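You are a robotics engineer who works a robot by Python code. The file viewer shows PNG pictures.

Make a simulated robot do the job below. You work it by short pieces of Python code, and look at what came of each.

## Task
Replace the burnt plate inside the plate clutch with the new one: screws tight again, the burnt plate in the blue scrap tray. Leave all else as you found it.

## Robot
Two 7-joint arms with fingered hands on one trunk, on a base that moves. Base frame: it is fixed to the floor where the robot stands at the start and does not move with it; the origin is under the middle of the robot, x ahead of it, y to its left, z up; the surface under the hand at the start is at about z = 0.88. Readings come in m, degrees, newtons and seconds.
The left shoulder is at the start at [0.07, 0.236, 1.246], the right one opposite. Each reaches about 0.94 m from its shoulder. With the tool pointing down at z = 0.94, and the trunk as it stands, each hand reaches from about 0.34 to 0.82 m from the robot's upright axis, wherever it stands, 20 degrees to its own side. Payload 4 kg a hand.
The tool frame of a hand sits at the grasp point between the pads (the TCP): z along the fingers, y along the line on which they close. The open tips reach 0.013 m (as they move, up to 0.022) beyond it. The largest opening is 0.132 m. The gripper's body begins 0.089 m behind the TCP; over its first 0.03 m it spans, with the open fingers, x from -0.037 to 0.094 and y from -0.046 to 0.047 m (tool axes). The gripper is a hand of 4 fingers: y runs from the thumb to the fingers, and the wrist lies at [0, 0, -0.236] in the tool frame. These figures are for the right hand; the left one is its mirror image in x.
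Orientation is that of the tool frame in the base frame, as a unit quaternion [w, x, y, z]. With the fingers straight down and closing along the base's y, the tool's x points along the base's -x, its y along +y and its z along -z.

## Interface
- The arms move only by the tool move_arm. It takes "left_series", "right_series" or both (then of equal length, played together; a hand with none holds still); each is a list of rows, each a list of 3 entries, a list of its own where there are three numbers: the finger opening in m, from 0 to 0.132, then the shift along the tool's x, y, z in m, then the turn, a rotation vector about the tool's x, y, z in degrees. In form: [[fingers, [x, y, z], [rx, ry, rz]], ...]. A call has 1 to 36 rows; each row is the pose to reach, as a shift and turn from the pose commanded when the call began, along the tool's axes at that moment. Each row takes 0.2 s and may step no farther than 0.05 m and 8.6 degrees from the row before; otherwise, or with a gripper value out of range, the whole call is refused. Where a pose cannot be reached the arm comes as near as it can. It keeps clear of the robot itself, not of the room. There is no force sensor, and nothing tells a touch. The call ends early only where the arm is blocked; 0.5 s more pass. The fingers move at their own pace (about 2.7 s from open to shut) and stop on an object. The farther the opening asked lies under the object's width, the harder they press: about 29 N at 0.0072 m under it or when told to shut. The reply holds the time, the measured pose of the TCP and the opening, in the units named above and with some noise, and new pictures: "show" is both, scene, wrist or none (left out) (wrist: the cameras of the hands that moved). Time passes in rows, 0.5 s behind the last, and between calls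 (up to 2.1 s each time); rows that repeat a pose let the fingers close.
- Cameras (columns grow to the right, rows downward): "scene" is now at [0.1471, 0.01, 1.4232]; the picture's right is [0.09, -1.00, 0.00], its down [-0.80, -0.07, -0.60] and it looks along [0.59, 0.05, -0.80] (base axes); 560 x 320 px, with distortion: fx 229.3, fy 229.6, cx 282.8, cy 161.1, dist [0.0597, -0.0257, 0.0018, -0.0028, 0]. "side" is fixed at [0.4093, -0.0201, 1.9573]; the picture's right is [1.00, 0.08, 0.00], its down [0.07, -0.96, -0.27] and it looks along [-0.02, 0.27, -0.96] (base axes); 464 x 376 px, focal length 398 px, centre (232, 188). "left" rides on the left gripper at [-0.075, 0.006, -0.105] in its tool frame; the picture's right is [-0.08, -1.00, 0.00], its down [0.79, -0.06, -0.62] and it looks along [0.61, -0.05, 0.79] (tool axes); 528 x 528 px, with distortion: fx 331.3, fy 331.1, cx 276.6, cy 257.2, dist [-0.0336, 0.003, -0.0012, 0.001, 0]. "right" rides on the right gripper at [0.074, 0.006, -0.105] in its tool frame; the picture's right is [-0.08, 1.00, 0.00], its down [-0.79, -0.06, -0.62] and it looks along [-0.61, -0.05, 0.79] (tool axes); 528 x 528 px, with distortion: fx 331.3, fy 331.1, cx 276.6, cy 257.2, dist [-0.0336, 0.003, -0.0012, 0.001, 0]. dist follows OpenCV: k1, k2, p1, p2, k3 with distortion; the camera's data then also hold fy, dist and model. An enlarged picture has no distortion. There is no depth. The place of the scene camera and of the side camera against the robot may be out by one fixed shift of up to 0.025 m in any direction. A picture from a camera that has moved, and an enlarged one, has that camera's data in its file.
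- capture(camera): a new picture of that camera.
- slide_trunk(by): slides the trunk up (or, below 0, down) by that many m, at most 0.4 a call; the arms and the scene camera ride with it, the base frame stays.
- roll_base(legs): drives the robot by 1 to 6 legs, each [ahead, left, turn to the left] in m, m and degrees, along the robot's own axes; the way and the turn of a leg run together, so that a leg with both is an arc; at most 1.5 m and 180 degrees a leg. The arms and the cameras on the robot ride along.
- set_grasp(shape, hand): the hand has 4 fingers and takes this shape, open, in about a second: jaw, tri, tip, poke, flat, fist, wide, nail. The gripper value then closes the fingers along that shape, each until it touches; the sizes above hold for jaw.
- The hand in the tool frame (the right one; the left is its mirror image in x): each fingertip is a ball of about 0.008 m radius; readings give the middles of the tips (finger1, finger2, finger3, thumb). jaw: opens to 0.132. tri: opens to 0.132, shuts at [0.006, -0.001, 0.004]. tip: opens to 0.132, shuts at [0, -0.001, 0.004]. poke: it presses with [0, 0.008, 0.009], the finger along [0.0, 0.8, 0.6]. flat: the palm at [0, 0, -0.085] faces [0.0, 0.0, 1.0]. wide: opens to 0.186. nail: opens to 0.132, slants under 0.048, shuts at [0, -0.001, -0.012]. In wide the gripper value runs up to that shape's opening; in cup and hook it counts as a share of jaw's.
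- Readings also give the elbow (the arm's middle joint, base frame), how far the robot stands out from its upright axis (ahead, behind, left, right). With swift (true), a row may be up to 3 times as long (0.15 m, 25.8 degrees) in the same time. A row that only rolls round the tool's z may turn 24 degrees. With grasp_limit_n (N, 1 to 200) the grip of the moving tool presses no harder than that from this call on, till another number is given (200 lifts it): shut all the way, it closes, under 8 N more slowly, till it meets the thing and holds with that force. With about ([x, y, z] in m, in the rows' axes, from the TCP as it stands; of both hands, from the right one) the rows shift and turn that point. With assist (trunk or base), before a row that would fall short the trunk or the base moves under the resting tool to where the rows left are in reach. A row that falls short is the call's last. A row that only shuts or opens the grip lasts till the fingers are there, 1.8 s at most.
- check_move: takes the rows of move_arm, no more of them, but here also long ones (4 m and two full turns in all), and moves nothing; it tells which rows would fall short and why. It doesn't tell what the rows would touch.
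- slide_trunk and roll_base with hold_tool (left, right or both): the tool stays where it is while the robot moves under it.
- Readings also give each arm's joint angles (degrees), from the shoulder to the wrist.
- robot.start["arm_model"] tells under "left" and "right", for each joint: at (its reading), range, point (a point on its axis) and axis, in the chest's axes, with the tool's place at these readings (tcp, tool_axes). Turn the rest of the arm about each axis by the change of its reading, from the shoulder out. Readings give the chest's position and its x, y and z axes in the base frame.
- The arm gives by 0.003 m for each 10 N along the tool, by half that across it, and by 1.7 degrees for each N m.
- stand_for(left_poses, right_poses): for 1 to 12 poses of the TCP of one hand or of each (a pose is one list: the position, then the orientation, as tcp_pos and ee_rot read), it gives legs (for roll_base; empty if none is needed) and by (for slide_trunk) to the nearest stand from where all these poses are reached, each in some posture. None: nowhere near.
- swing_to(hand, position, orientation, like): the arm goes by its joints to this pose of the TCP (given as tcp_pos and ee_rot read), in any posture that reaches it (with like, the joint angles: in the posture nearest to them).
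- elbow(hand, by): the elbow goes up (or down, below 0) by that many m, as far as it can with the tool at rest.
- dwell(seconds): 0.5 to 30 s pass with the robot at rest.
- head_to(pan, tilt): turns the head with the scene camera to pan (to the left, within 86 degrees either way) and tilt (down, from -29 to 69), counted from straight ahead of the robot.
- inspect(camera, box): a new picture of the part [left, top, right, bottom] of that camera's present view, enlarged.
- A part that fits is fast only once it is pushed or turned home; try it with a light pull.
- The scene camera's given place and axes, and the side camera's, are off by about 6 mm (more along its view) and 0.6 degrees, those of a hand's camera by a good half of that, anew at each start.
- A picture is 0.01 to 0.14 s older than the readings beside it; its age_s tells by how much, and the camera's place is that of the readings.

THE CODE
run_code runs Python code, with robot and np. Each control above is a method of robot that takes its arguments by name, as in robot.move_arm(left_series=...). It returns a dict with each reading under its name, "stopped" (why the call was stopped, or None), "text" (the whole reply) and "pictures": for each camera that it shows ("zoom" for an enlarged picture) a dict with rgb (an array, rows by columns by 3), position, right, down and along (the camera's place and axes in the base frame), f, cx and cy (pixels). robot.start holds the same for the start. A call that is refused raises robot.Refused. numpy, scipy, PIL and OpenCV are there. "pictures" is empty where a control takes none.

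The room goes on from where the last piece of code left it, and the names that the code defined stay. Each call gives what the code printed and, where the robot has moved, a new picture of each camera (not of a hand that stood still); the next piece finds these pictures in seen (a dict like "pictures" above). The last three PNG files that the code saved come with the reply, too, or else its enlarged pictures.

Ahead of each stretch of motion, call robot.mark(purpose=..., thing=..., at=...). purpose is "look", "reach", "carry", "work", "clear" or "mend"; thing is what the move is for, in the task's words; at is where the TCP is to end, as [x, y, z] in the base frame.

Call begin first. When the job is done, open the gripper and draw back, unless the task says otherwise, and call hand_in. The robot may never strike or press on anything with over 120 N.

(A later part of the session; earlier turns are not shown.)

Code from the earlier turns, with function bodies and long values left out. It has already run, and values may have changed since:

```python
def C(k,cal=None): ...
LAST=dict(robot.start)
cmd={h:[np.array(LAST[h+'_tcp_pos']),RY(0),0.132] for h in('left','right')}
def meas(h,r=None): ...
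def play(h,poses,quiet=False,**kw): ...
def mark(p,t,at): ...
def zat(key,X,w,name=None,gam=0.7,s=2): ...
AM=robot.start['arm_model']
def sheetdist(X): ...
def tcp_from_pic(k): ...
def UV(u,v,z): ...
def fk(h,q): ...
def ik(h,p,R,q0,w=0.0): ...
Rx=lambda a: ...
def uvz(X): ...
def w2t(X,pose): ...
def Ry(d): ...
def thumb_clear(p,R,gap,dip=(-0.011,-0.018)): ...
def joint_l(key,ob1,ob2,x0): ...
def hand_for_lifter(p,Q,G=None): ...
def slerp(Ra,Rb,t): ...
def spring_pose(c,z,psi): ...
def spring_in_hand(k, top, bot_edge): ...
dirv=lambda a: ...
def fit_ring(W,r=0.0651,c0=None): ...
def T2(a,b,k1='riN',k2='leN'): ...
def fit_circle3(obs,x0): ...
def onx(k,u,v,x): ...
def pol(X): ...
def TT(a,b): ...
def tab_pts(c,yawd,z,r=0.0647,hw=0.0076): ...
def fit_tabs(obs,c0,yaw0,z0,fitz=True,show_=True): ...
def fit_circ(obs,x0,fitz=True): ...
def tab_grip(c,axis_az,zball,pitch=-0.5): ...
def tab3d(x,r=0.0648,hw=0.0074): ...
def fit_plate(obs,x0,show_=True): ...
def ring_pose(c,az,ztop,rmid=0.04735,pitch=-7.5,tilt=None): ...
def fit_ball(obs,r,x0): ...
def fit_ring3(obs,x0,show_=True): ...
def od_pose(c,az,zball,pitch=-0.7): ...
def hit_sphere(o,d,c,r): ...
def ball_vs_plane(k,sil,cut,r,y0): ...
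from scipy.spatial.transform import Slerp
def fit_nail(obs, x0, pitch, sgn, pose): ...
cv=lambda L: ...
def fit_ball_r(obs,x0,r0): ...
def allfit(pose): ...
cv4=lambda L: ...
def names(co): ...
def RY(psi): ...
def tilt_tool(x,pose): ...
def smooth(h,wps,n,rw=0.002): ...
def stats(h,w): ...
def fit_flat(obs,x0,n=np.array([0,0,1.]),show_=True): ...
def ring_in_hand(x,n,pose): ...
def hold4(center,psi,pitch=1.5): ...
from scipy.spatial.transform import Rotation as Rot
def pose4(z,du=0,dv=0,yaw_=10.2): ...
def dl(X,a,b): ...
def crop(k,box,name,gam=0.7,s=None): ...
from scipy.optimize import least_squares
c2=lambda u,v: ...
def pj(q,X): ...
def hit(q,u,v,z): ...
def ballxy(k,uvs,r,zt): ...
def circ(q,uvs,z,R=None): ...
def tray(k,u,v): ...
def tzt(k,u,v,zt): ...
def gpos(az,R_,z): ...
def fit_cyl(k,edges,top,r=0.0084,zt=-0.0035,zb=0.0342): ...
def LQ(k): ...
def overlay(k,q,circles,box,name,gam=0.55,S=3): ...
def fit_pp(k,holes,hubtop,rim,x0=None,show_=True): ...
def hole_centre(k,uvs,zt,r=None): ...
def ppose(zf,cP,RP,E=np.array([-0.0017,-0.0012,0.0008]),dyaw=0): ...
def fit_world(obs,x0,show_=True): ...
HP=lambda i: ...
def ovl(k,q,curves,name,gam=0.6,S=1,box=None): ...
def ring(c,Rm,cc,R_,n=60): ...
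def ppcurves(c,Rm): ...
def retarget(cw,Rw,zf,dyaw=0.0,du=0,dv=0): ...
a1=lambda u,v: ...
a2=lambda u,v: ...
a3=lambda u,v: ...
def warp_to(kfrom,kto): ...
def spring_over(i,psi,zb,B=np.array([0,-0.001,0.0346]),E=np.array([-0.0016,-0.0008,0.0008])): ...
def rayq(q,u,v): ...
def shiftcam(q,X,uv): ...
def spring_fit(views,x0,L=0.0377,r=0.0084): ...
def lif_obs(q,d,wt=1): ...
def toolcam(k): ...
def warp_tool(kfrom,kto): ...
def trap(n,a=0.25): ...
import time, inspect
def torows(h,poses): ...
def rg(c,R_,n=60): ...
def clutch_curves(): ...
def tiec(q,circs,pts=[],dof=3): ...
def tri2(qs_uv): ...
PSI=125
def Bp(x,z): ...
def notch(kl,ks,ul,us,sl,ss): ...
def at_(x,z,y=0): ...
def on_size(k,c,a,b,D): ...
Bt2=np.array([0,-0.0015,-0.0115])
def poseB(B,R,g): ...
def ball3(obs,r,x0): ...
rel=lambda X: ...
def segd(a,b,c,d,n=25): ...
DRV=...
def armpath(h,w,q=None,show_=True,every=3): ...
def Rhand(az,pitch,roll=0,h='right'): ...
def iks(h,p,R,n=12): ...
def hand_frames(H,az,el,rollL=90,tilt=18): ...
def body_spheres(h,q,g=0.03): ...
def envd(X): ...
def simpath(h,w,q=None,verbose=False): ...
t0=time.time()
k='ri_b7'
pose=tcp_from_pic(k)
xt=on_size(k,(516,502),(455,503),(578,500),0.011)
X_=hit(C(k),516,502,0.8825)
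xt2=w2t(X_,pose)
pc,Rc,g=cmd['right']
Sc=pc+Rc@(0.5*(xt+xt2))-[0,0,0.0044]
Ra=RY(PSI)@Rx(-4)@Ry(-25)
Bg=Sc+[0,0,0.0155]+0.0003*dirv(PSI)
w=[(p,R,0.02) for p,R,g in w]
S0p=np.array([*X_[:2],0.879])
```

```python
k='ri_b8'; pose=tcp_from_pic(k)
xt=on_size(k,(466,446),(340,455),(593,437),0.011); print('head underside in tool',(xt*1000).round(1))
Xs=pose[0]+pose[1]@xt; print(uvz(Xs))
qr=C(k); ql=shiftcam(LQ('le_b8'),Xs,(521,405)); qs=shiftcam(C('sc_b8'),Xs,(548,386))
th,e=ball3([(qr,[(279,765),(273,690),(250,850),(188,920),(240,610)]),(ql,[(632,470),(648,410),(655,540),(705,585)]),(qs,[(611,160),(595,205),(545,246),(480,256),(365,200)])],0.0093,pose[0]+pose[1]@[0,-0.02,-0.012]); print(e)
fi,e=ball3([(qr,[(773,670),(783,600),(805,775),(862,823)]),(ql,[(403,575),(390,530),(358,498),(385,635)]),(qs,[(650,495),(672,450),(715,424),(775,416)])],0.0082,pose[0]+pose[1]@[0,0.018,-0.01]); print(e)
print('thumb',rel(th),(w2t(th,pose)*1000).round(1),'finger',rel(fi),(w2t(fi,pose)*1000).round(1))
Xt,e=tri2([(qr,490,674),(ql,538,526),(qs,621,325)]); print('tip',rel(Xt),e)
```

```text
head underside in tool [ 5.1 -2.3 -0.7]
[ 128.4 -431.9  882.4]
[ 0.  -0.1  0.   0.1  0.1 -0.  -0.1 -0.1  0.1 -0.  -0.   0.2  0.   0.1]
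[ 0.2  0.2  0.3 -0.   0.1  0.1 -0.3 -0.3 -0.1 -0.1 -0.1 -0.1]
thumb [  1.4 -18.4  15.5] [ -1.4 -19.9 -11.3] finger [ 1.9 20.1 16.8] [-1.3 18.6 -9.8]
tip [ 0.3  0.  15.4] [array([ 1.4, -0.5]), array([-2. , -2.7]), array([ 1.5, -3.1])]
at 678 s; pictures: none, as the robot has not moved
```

```python
pc,Rc,g=cmd['right']
Bc=pc+Rc@Bt2; now=np.array([1.5,1.4,16.1])
def Bw(x,y,z): return Bc+((x-now[0])*dirv(PSI)+(y-now[1])*dirv(PSI+90)+np.array([0,0,z-now[2]]))/1000
w=[poseB(Bw(0.3,0.4,15.3),Rc,0.02),poseB(Bw(0.3,0.4,15.3),Rc,0.0)]
seq=[(0,17,-21,-4),(-1,18.5,-14,-4.5),(-2,19,-6,-5),(-3,18.7,2,-5.5),(-4,18,10,-6),(-4,16.8,17,-6.5),(-3.5,15.2,22,-7),(-2,13.6,24,-7),(1,12.6,21,-6.5),(4,11.9,15,-6),(7,11.3,9,-5),(10,10.8,4,-4.2),(12,10.4,1,-3.6),(12.5,10.3,0,-3.5)]
w+=[poseB(Bw(x,0.4,z),RY(PSI)@Rx(l)@Ry(t),0.0) for x,z,t,l in seq]
print(stats('right',w))
mark('mend','screw',w[-1][0])
r=play('right',w,grasp_limit_n=3)
zat('ri_b9',meas('right')[0],120,'a.png',0.55)
zat('le_b9',S0p+0.008*dirv(PSI)+[0,0,0.008],30,'b.png',0.7); zat('sc_b9',S0p+0.008*dirv(PSI)+[0,0,0.008],30,'c.png',0.7)
```

```text
rows 16 max step 0.0043 max turn 8.02 max horiz acc 0.06
None
right t 682.8 pos [ 0.636  -0.2592  0.8769] yaw 125.1 err mm [-0.5759 -0.6359  0.7871] rot err [ 0.05 -0.17  0.08] gap 0.0012 stopped None
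   tips [[0.0233, 0.0938, -0.0055], [0.0003, 0.0066, -0.0109], [-0.0231, 0.0958, -0.0064], [0.0005, -0.013, -0.0117]] j [108.4, 55.6, -129.4, 87.5, -69.5, 11.9, -76.9] chest [0.0044, 0.0006, 1.2473]
at 683 s; pictures: scene, right, side, a.png, b.png, c.png
```

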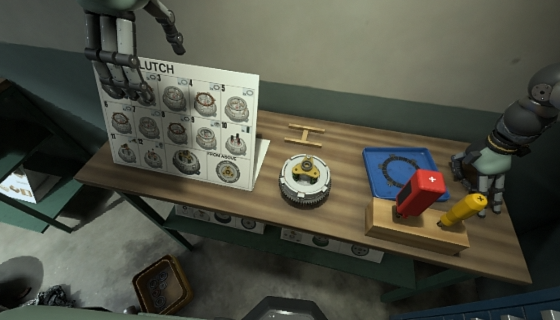

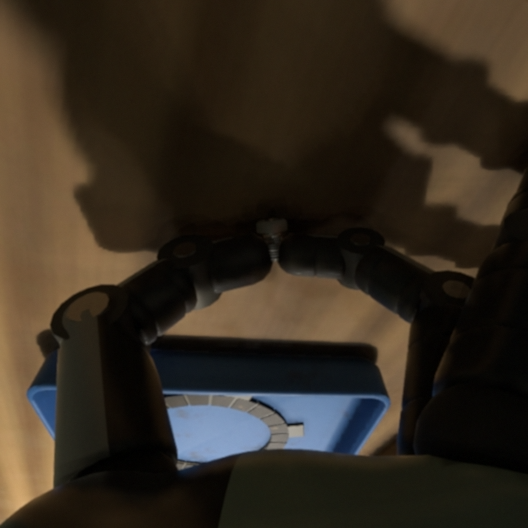

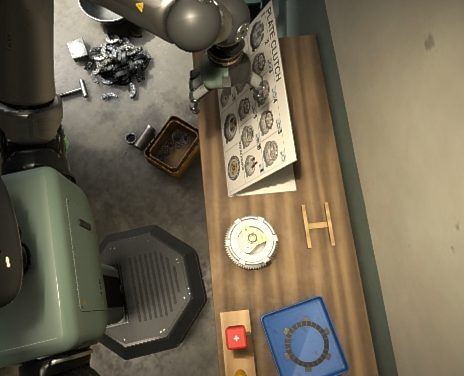

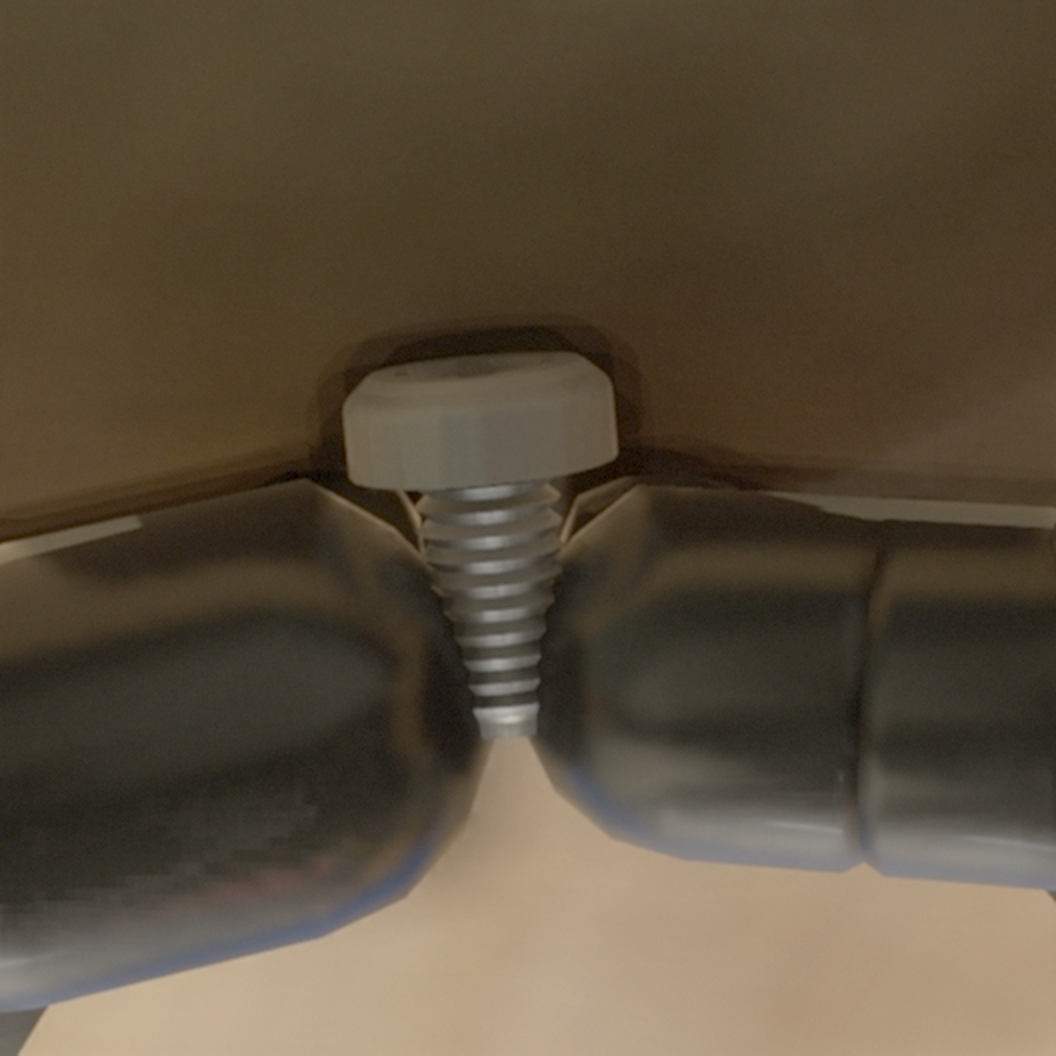

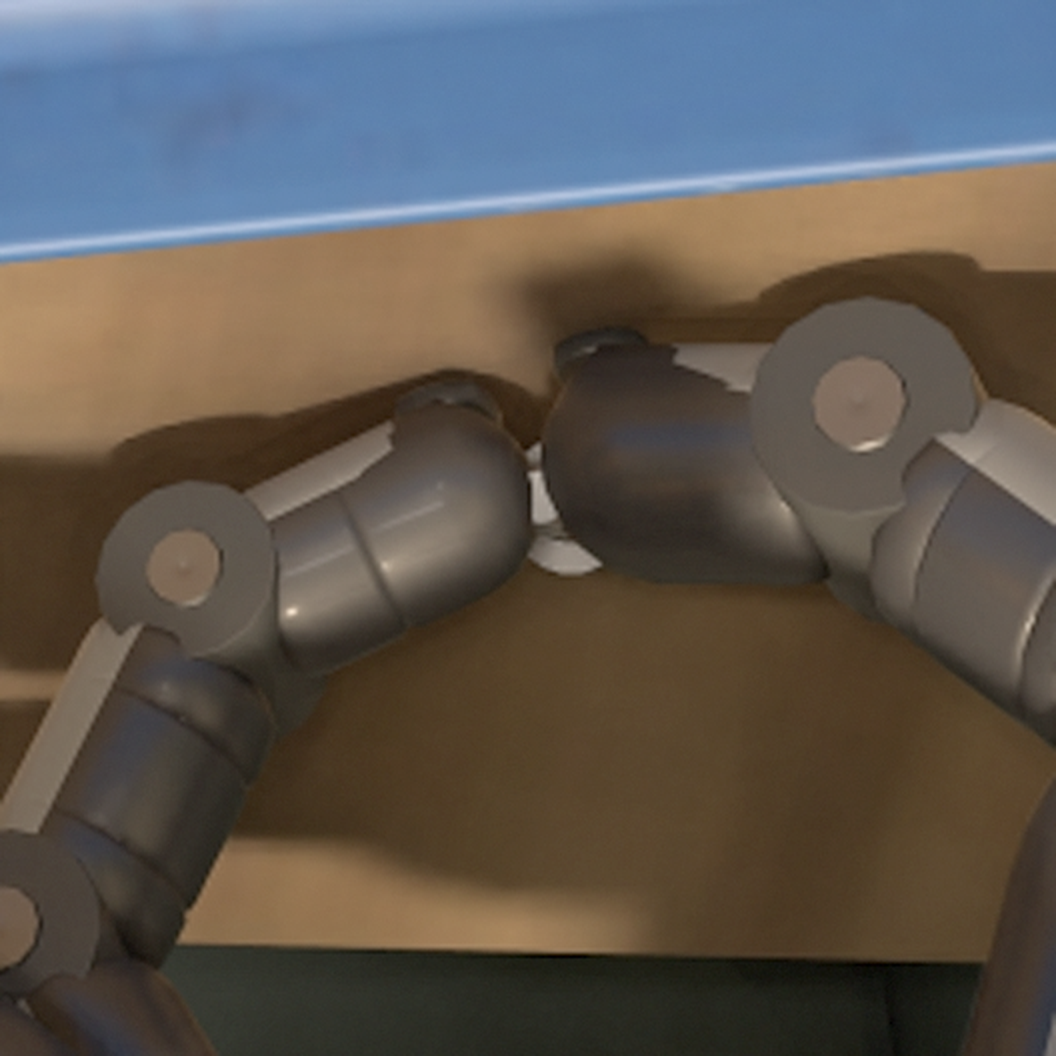

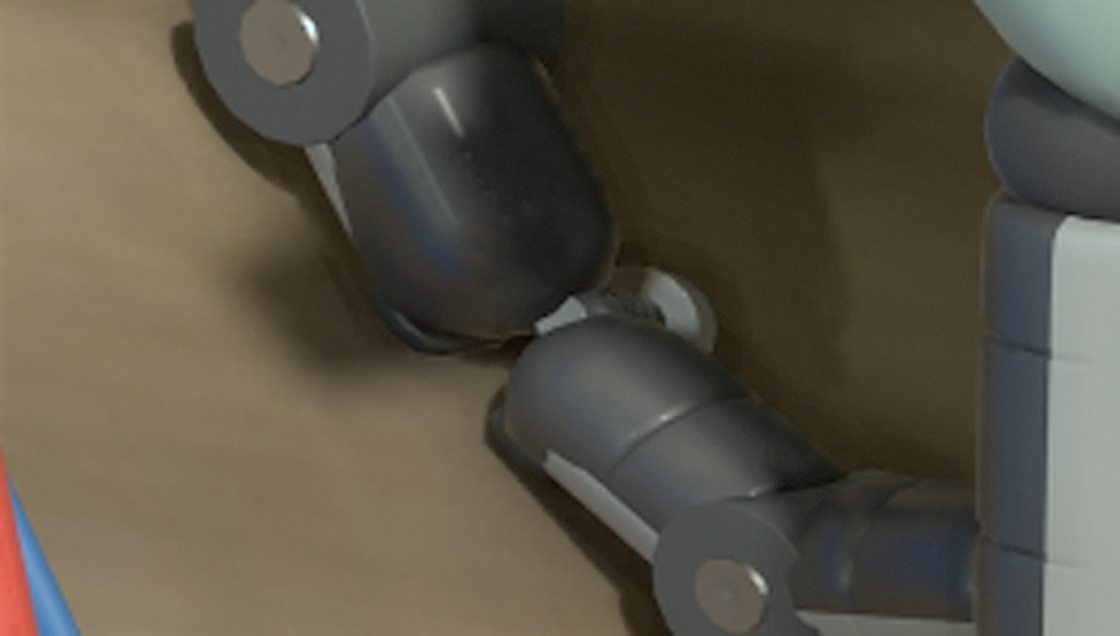

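```python
Rc=cmd['right'][1]
w=[poseB(Bw(13.5,0.4,9.4),Rc,0.0),poseB(Bw(13.5,0.4,9.4),Rc,0.02),poseB(Bw(12,0.4,11.5),Rc,0.02),poseB(Bw(7,0.4,12.5),Rc,0.02),poseB(Bw(3,0.4,12.5),Rc,0.02)]
mark('reach','screw',w[-1][0])
r=play('right',w,grasp_limit_n=5)
zat('ri_c0',meas('right')[0],120,'a.png',0.55)
zat('le_c0',S0p+0.006*dirv(PSI)+[0,0,0.008],30,'b.png',0.7); zat('sc_c0',S0p+0.006*dirv(PSI)+[0,0,0.008],30,'c.png',0.7)
```

```text
right t 685.3 pos [ 0.641  -0.2652  0.8796] yaw 125.1 err mm [-1.0249  1.146   1.2871] rot err [ 0.05 -0.17  0.08] gap 0.022 stopped None
   tips [[0.0231, 0.1016, -0.0124], [0.0, 0.0178, -0.01], [-0.0226, 0.1006, -0.0098], [0.0005, -0.0204, -0.0118]] j [108.5, 55.8, -129.6, 86.1, -69.7, 12.4, -78.5] chest [0.0047, 0.0004, 1.2473]
at 685 s; pictures: scene, right, side, a.png, b.png, c.png
```

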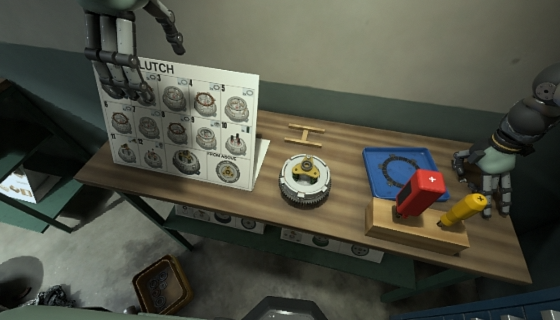

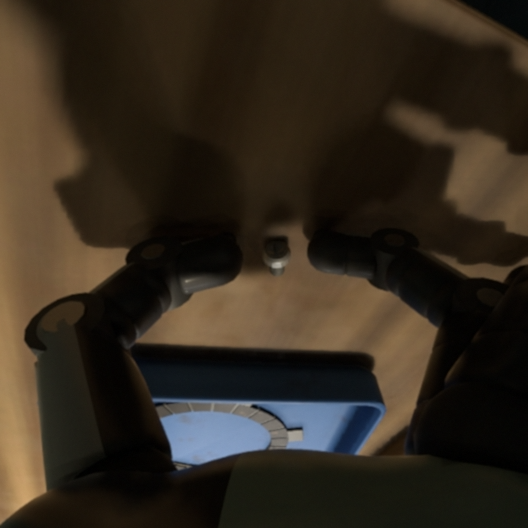

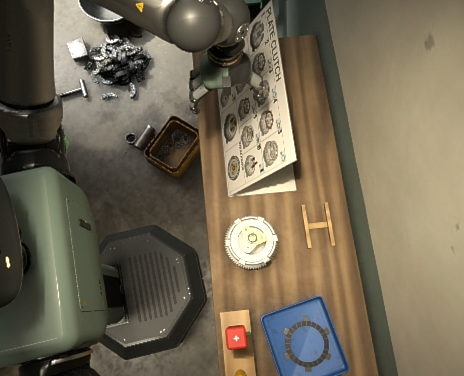

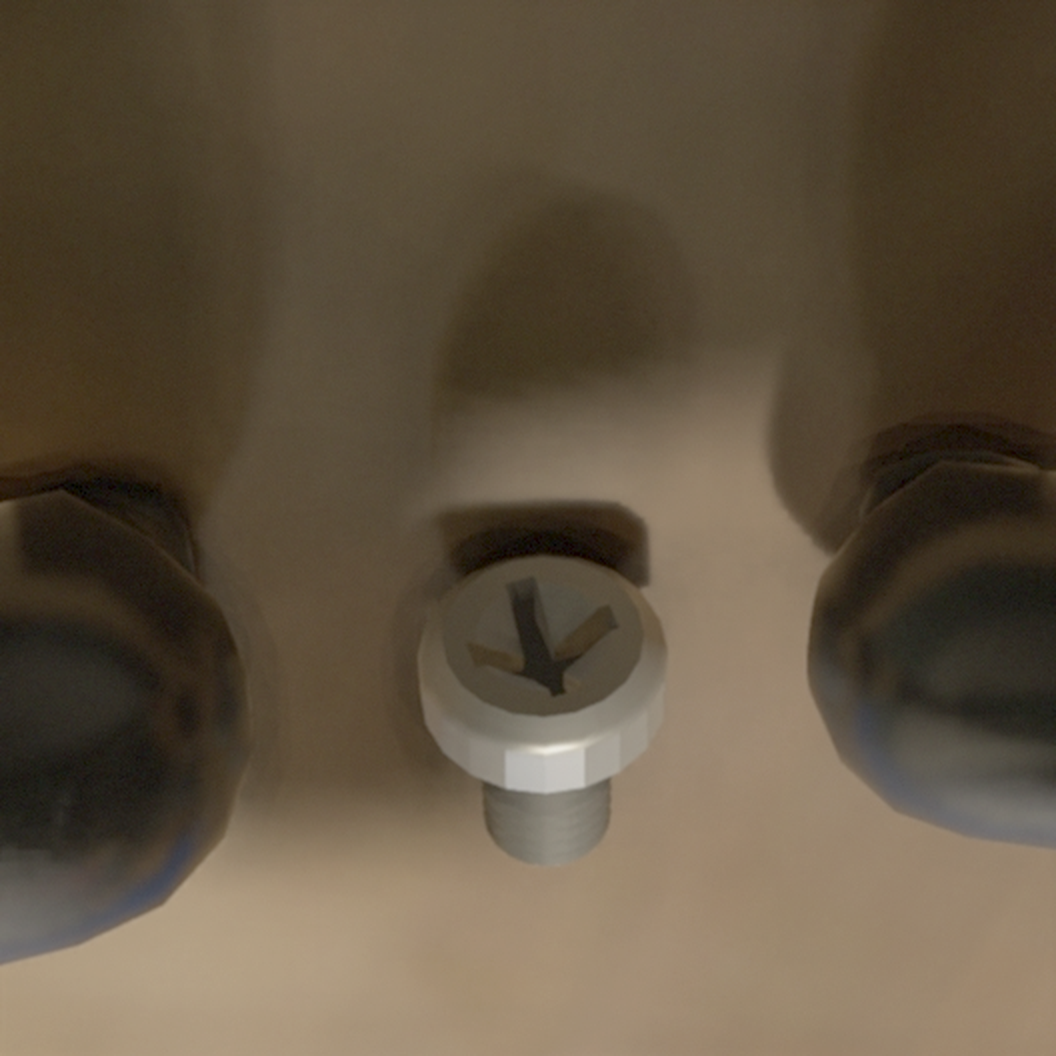

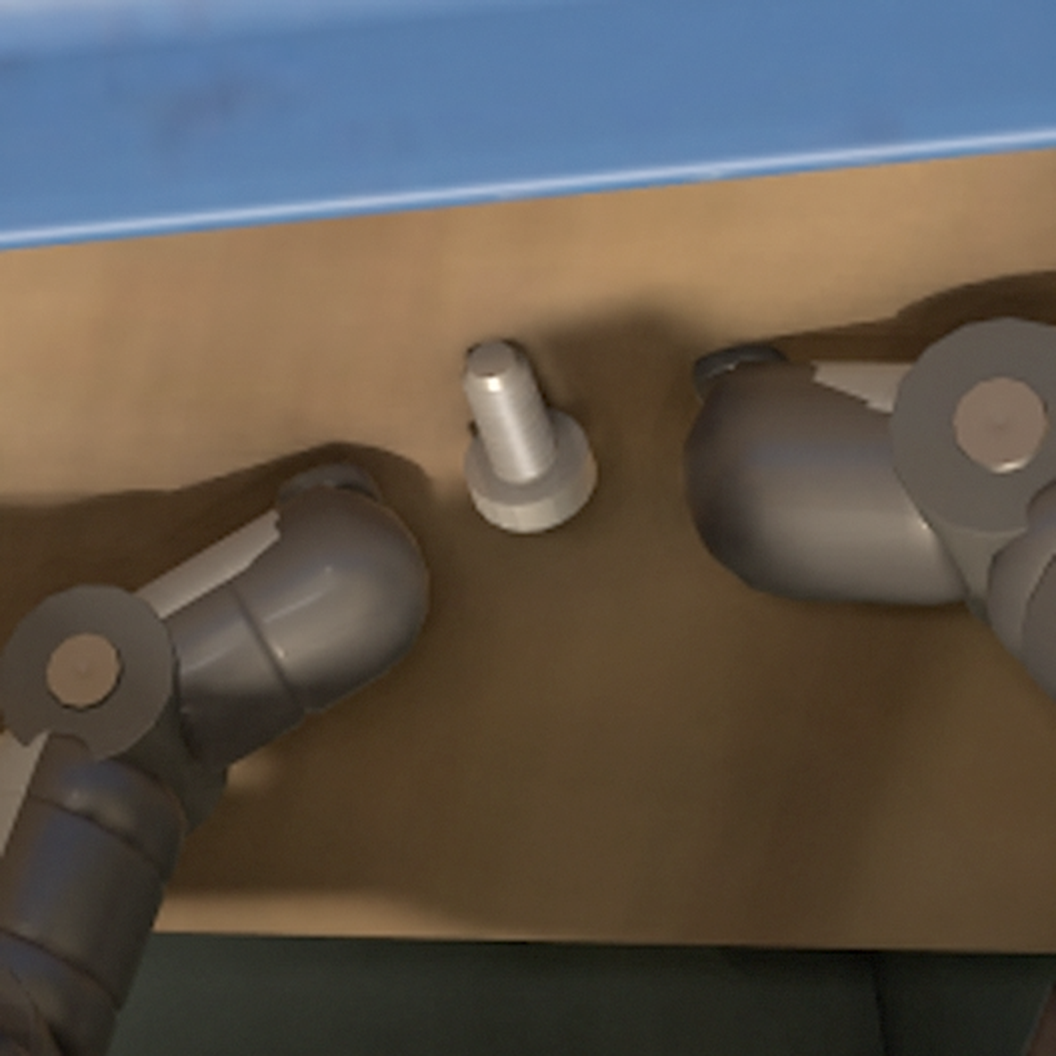

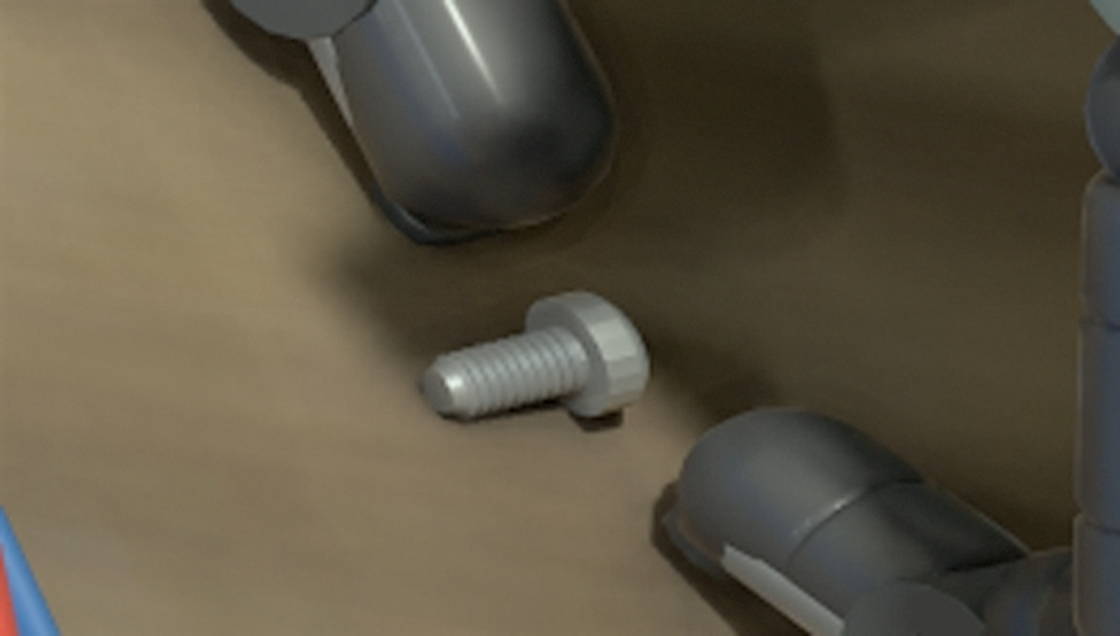

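```python
k='ri_c0'; pose=tcp_from_pic(k)
xt=on_size(k,(542,665),(418,670),(667,660),0.011); print('head mid in tool',(xt*1000).round(1))
Xh=pose[0]+pose[1]@xt; print(uvz(Xh))
qr=C(k); ql=shiftcam(LQ('le_c0'),Xh,(531,470)); qs=shiftcam(C('sc_c0'),Xh,(588,353))
th,e=ball3([(qr,[(248,740),(240,665),(222,835),(165,903),(205,592)]),(ql,[(685,470),(700,410),(708,545),(760,590)]),(qs,[(615,130),(598,178),(550,218),(490,230)])],0.0093,pose[0]+pose[1]@[0,-0.02,-0.012]); print(e)
fi,e=ball3([(qr,[(808,655),(818,585),(838,755),(895,808)]),(ql,[(429,580),(417,537),(385,502),(412,640)]),(qs,[(678,488),(698,442),(742,414),(800,408)])],0.0082,pose[0]+pose[1]@[0,0.018,-0.01]); print(e)
rel=lambda X:np.round([(X-Xh)@dirv(PSI)*1000,(X-Xh)@dirv(PSI+90)*1000,(X-Xh)[2]*1000],1)
print('thumb',rel(th),(w2t(th,pose)*1000).round(1),'finger',rel(fi),(w2t(fi,pose)*1000).round(1))
Xt,e=tri2([(ql,492,361),(qs,438,387)]); print('tip',rel(Xt),e,(w2t(Xt,pose)*1000).round(1))
a=(Xt-Xh)/np.linalg.norm(Xt-Xh); print('axis',a,np.degrees(np.arcsin(a[2])),'top pred',pj(qr,Xh-0.0024*a))
```

```text
head mid in tool [-4.2 -1.4 -4.7]
[ 125.5 -425.   882.6]
[-0.1 -0.1  0.   0.1 -0.1 -0.2 -0.1 -0.1  0.2 -0.  -0.   0.3  0.4]
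[-0.2 -0.2  0.   0.   0.2  0.3  0.1 -0.3 -0.3 -0.   0.1  0.1]
thumb [ -2.5 -21.8   4.1] [ -1.7 -23.  -10.1] finger [-2.7 19.3  5. ] [-1.5 18.1 -8.6]
tip [12.5 -0.7 -3. ] [array([0.2, 0.3]), array([-0.2,  0.3])] [-16.7  -2.3  -1.8]
axis [-0.5125  0.827  -0.2311] -13.361446789972346 top pred [541.6921 629.8528]
at 685 s; pictures: none, as the robot has not moved
```

```python
def joint_fit(views,x0,show_=True):
    """views: list of (cam, free, dict(th=[..],fi=[..],pts=[(s,u,v)..],rim=[(u,v)..]))"""
    nf=sum(1 for v in views if v[1])
    def un(x):
        a=np.array([np.cos(x[9])*np.cos(x[10]),np.sin(x[9])*np.cos(x[10]),np.sin(x[10])]); return x[0:3],x[3:6],x[6:9],a
    def f(x):
        th,fi,top,a=un(x); r=[]; j=11
        for q,free,d in views:
            if free:
                q=dict(q); q['position']=q['position']+x[j]*q['right']+x[j+1]*q['down']; j+=2
            for c,R_,key in ((th,0.0093,'th'),(fi,0.0082,'fi')):
                for u,v in d.get(key,[]):
                    o,dd=rayq(q,u,v); r.append((np.linalg.norm(np.cross(c-o,dd/np.linalg.norm(dd)))-R_)*1000)
            for s,u,v in d.get('pts',[]):
                X=top+a*s; sc=np.linalg.norm(X-q['position'])/q['f']/2*1000; r+=list((pj(q,X)-[u,v])*sc)
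            for u,v in d.get('rim',[]):
                o,dd=rayq(q,u,v); n=np.cross(dd,a); n/=np.linalg.norm(n); r.append((abs((top-o)@n)-0.0055)*1000*2)
        return np.array(r)
    s=least_squares(f,np.r_[x0,np.zeros(2*nf)],x_scale=[1e-3]*9+[0.05]*2+[1e-3]*(2*nf))
    if show_: print('res',s.fun.round(1))
    return un(s.x)
views=[(C(k),0,dict(th=[(248,740),(240,665),(222,835),(165,903),(205,592)],fi=[(808,655),(818,585),(838,755),(895,808)],pts=[(0,542,637)],rim=[(418,670),(667,660)])),
 (LQ('le_c0'),1,dict(th=[(685,470),(700,410),(708,545),(760,590)],fi=[(429,580),(417,537),(385,502),(412,640)],pts=[(0.0155,492,361),(0.0044,528,459)])),
 (C('sc_c0'),1,dict(th=[(615,130),(598,178),(550,218),(490,230)],fi=[(678,488),(698,442),(742,414),(800,408)],pts=[(0.0155,438,387),(0.0044,562,357)]))]
th,fi,top,a=joint_fit(views,np.r_[th,fi,Xh,np.radians(125),-0.23])
Xh=top+0.0022*a
print('thumb',rel(th),(w2t(th,pose)*1000).round(1),'finger',rel(fi),(w2t(fi,pose)*1000).round(1),'head mid tool',(w2t(Xh,pose)*1000).round(1),'axis az',np.degrees(np.arctan2(a[1],a[0])),np.degrees(np.arcsin(a[2])))
```

```text
res [-0.1 -0.1 -0.   0.1 -0.  -0.  -0.1  0.1 -0.  -0.   0.1 -0.2 -0.1 -0.1  0.  -0.   0.2  0.1  0.2  0.1 -0.4  0.   0.2 -0.1 -0.3 -0.  -0.1  0.2  0.2
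 -0.3 -0.   0.1  0.2 -0.1  0.1  0.3  0. ]
thumb [ -2.4 -21.7   3.8] [ -1.2 -22.9 -10.9] finger [-2.7 19.3  4.6] [-1.  18.2 -9.4] head mid tool [-3.7 -1.4 -5.8] axis az 122.46913269885503 -13.039904913801251
at 685 s; pictures: none, as the robot has not moved
```

```python
pc,Rc,g=cmd['right']
Bc=pc+Rc@Bt2
PSI=123
Rg=RY(PSI)@Rx(-0.5)
Bg=Bc+0.0030*dirv(125)+0.0012*dirv(215)
w=[poseB(Bc+(Bg-Bc)*0.6,Slerp([0,1],Rot.from_matrix([Rc,Rg]))(0.6).as_matrix(),0.02),poseB(Bg+[0,0,-0.0006],Rg,0.02),poseB(Bg+[0,0,-0.0022],Rg,0.02)]
print(w[-1][0])
mark('reach','screw',w[-1][0])
r=play('right',w)
zat('ri_c1',meas('right')[0],120,'a.png',0.55)
zat('le_c1',S0p+0.006*dirv(PSI)+[0,0,0.008],30,'b.png',0.7); zat('sc_c1',S0p+0.006*dirv(PSI)+[0,0,0.008],30,'c.png',0.7)
```

```text
[ 0.6398 -0.2642  0.876 ]
right t 686.1 pos [ 0.6376 -0.2643  0.8773] yaw 122.8 err mm [-2.1805 -0.113   1.2866] rot err [-0.12  0.05 -0.23] gap 0.0202 stopped None
   tips [[0.0231, 0.1016, -0.0124], [0.0, 0.0178, -0.01], [-0.0226, 0.1006, -0.0098], [-0.0004, -0.0199, -0.0131]] j [108.2, 59.1, -127.2, 89.4, -69.1, 9.4, -75.7] chest [0.0031, -0.0001, 1.2432]
at 686 s; pictures: scene, side, a.png, b.png, c.png
```

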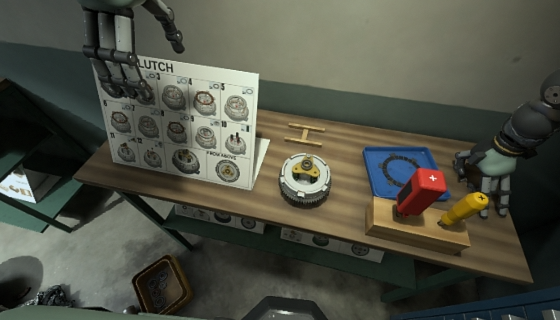

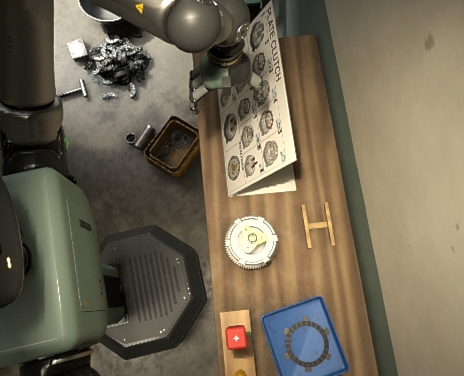

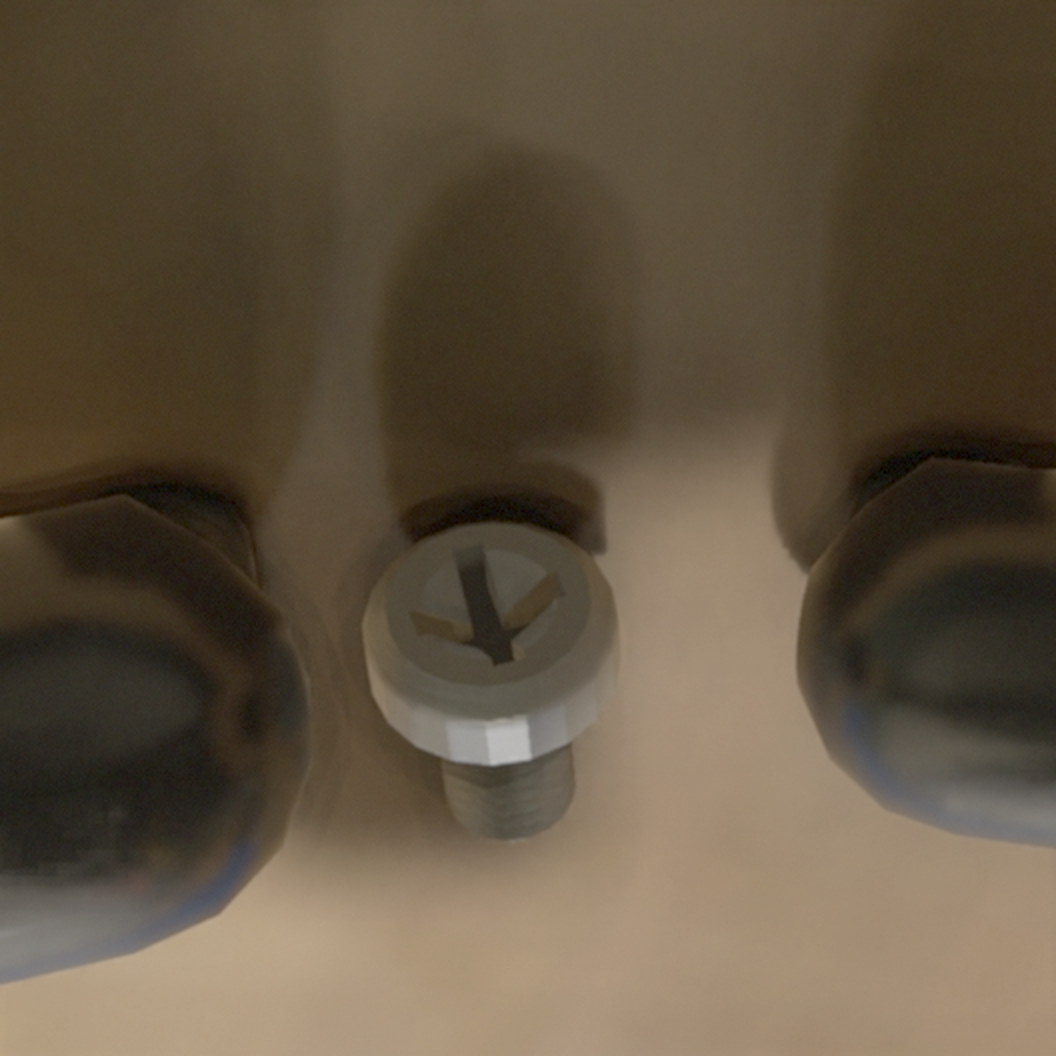

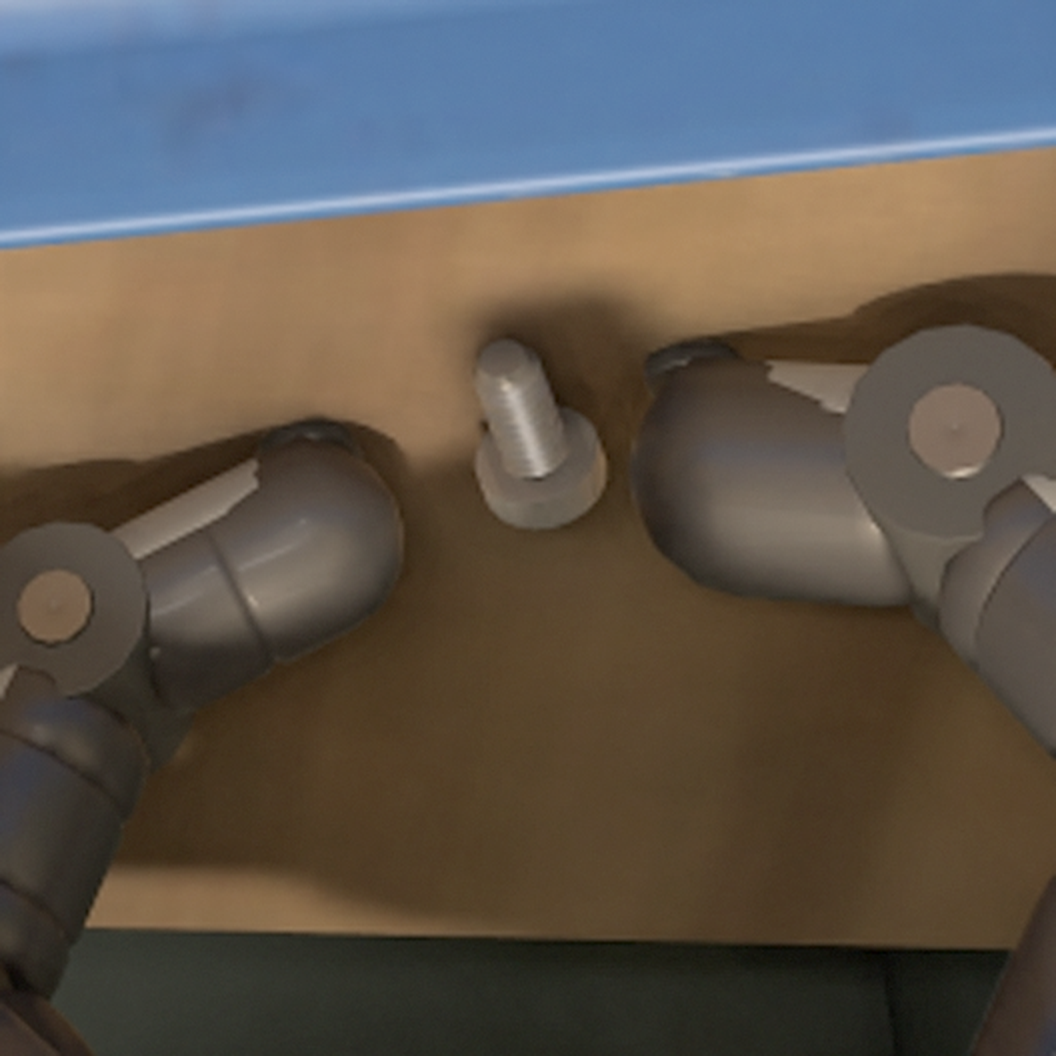

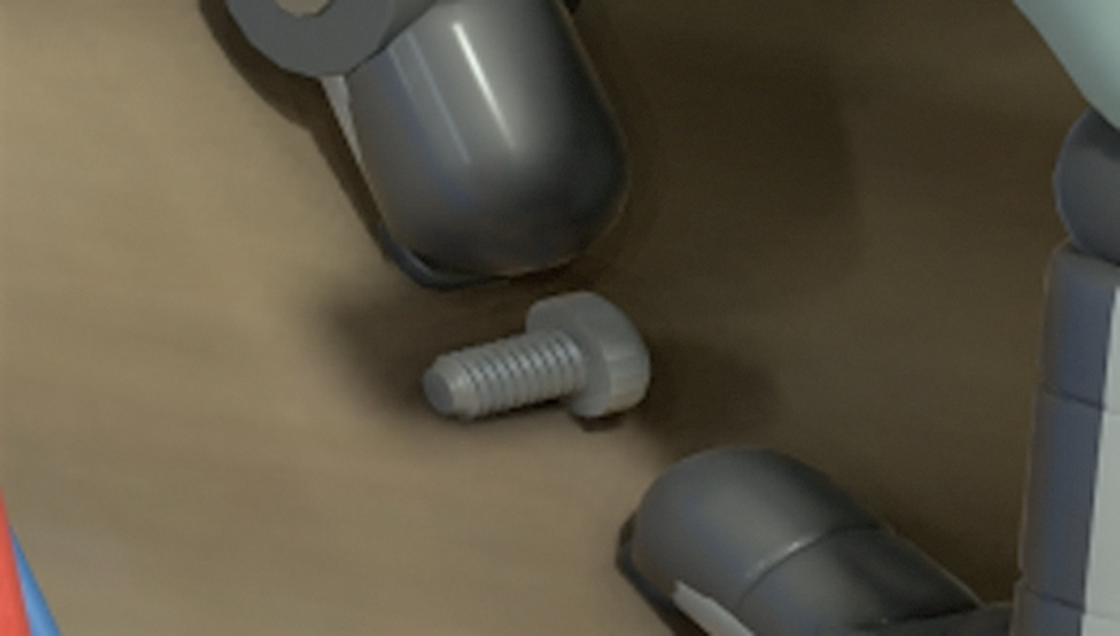

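```python
k='ri_c1'; pose=tcp_from_pic(k)
views=[(C(k),0,dict(th=[(310,745),(303,670),(284,840),(222,910),(268,598)],fi=[(797,655),(806,585),(827,755),(884,808)],pts=[(0,488,604)],rim=[(364,637),(620,630)])),
 (LQ('le_c1'),1,dict(th=[(632,475),(648,412),(657,548),(707,590)],fi=[(404,530),(391,487),(358,452),(387,592)],pts=[(0.0155,502,358),(0.0044,538,456)])),
 (C('sc_c1'),1,dict(th=[(628,175),(611,222),(562,262),(502,274)],fi=[(633,528),(654,482),(698,454),(756,448)],pts=[(0.0155,439,388),(0.0044,563,358)]))]
th,fi,top,a=joint_fit(views,np.r_[th,fi,top,np.radians(123),-0.23])
Xh=top+0.0022*a
print('thumb',rel(th),(w2t(th,pose)*1000).round(1),'finger',rel(fi),(w2t(fi,pose)*1000).round(1),'head mid tool',(w2t(Xh,pose)*1000).round(1),'axis az',np.degrees(np.arctan2(a[1],a[0])),np.degrees(np.arcsin(a[2])))
```

```text
res [-0.1 -0.  -0.1 -0.1  0.1 -0.1 -0.1  0.1  0.1  0.  -0.  -0.1 -0.   0.1 -0.   0.1  0.2  0.1  0.2  0.1 -0.3  0.   0.2 -0.1 -0.2 -0.1 -0.2  0.   0.1
 -0.3 -0.1  0.   0.1 -0.2  0.1  0.3 -0. ]
thumb [  0.5 -17.    4.2] [ -1.9 -19.8 -11. ] finger [ 0.5 21.   2.1] [-1.8 18.2 -8.4] head mid tool [-1.3 -2.9 -6.6] axis az 122.5658110072909 -13.39760674042628
at 686 s; pictures: none, as the robot has not moved
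```

```python
pc,Rc,g=cmd['right']
w=[(pc,Rc,0.0)]+[(pc+[0,0,z],Rc,0.0) for z in (0.003,0.009,0.016,0.020)]
mark('carry','screw',w[-1][0])
r=play('right',w,grasp_limit_n=4)
zat('ri_c2',meas('right')[0],120,'a.png',0.55)
zat('le_c2',meas('right')[0]+[0,0,0.006],30,'b.png',0.7); zat('sc_c2',meas('right')[0]+[0,0,0.006],30,'c.png',0.7)
```

```text
right t 688.3 pos [ 0.6383 -0.2628  0.8975] yaw 122.8 err mm [-1.4805  1.387   1.4866] rot err [-0.12  0.05 -0.23] gap 0.0038 stopped None
   tips [[0.0231, 0.0874, -0.001], [0.0004, 0.0075, -0.0112], [-0.0234, 0.0873, -0.0021], [-0.0003, -0.0143, -0.0131]] j [110.3, 59.4, -126.4, 90.0, -71.8, 10.1, -75.8] chest [0.003, 0.0002, 1.2433]
at 688 s; pictures: scene, right, side, a.png, b.png, c.png
```

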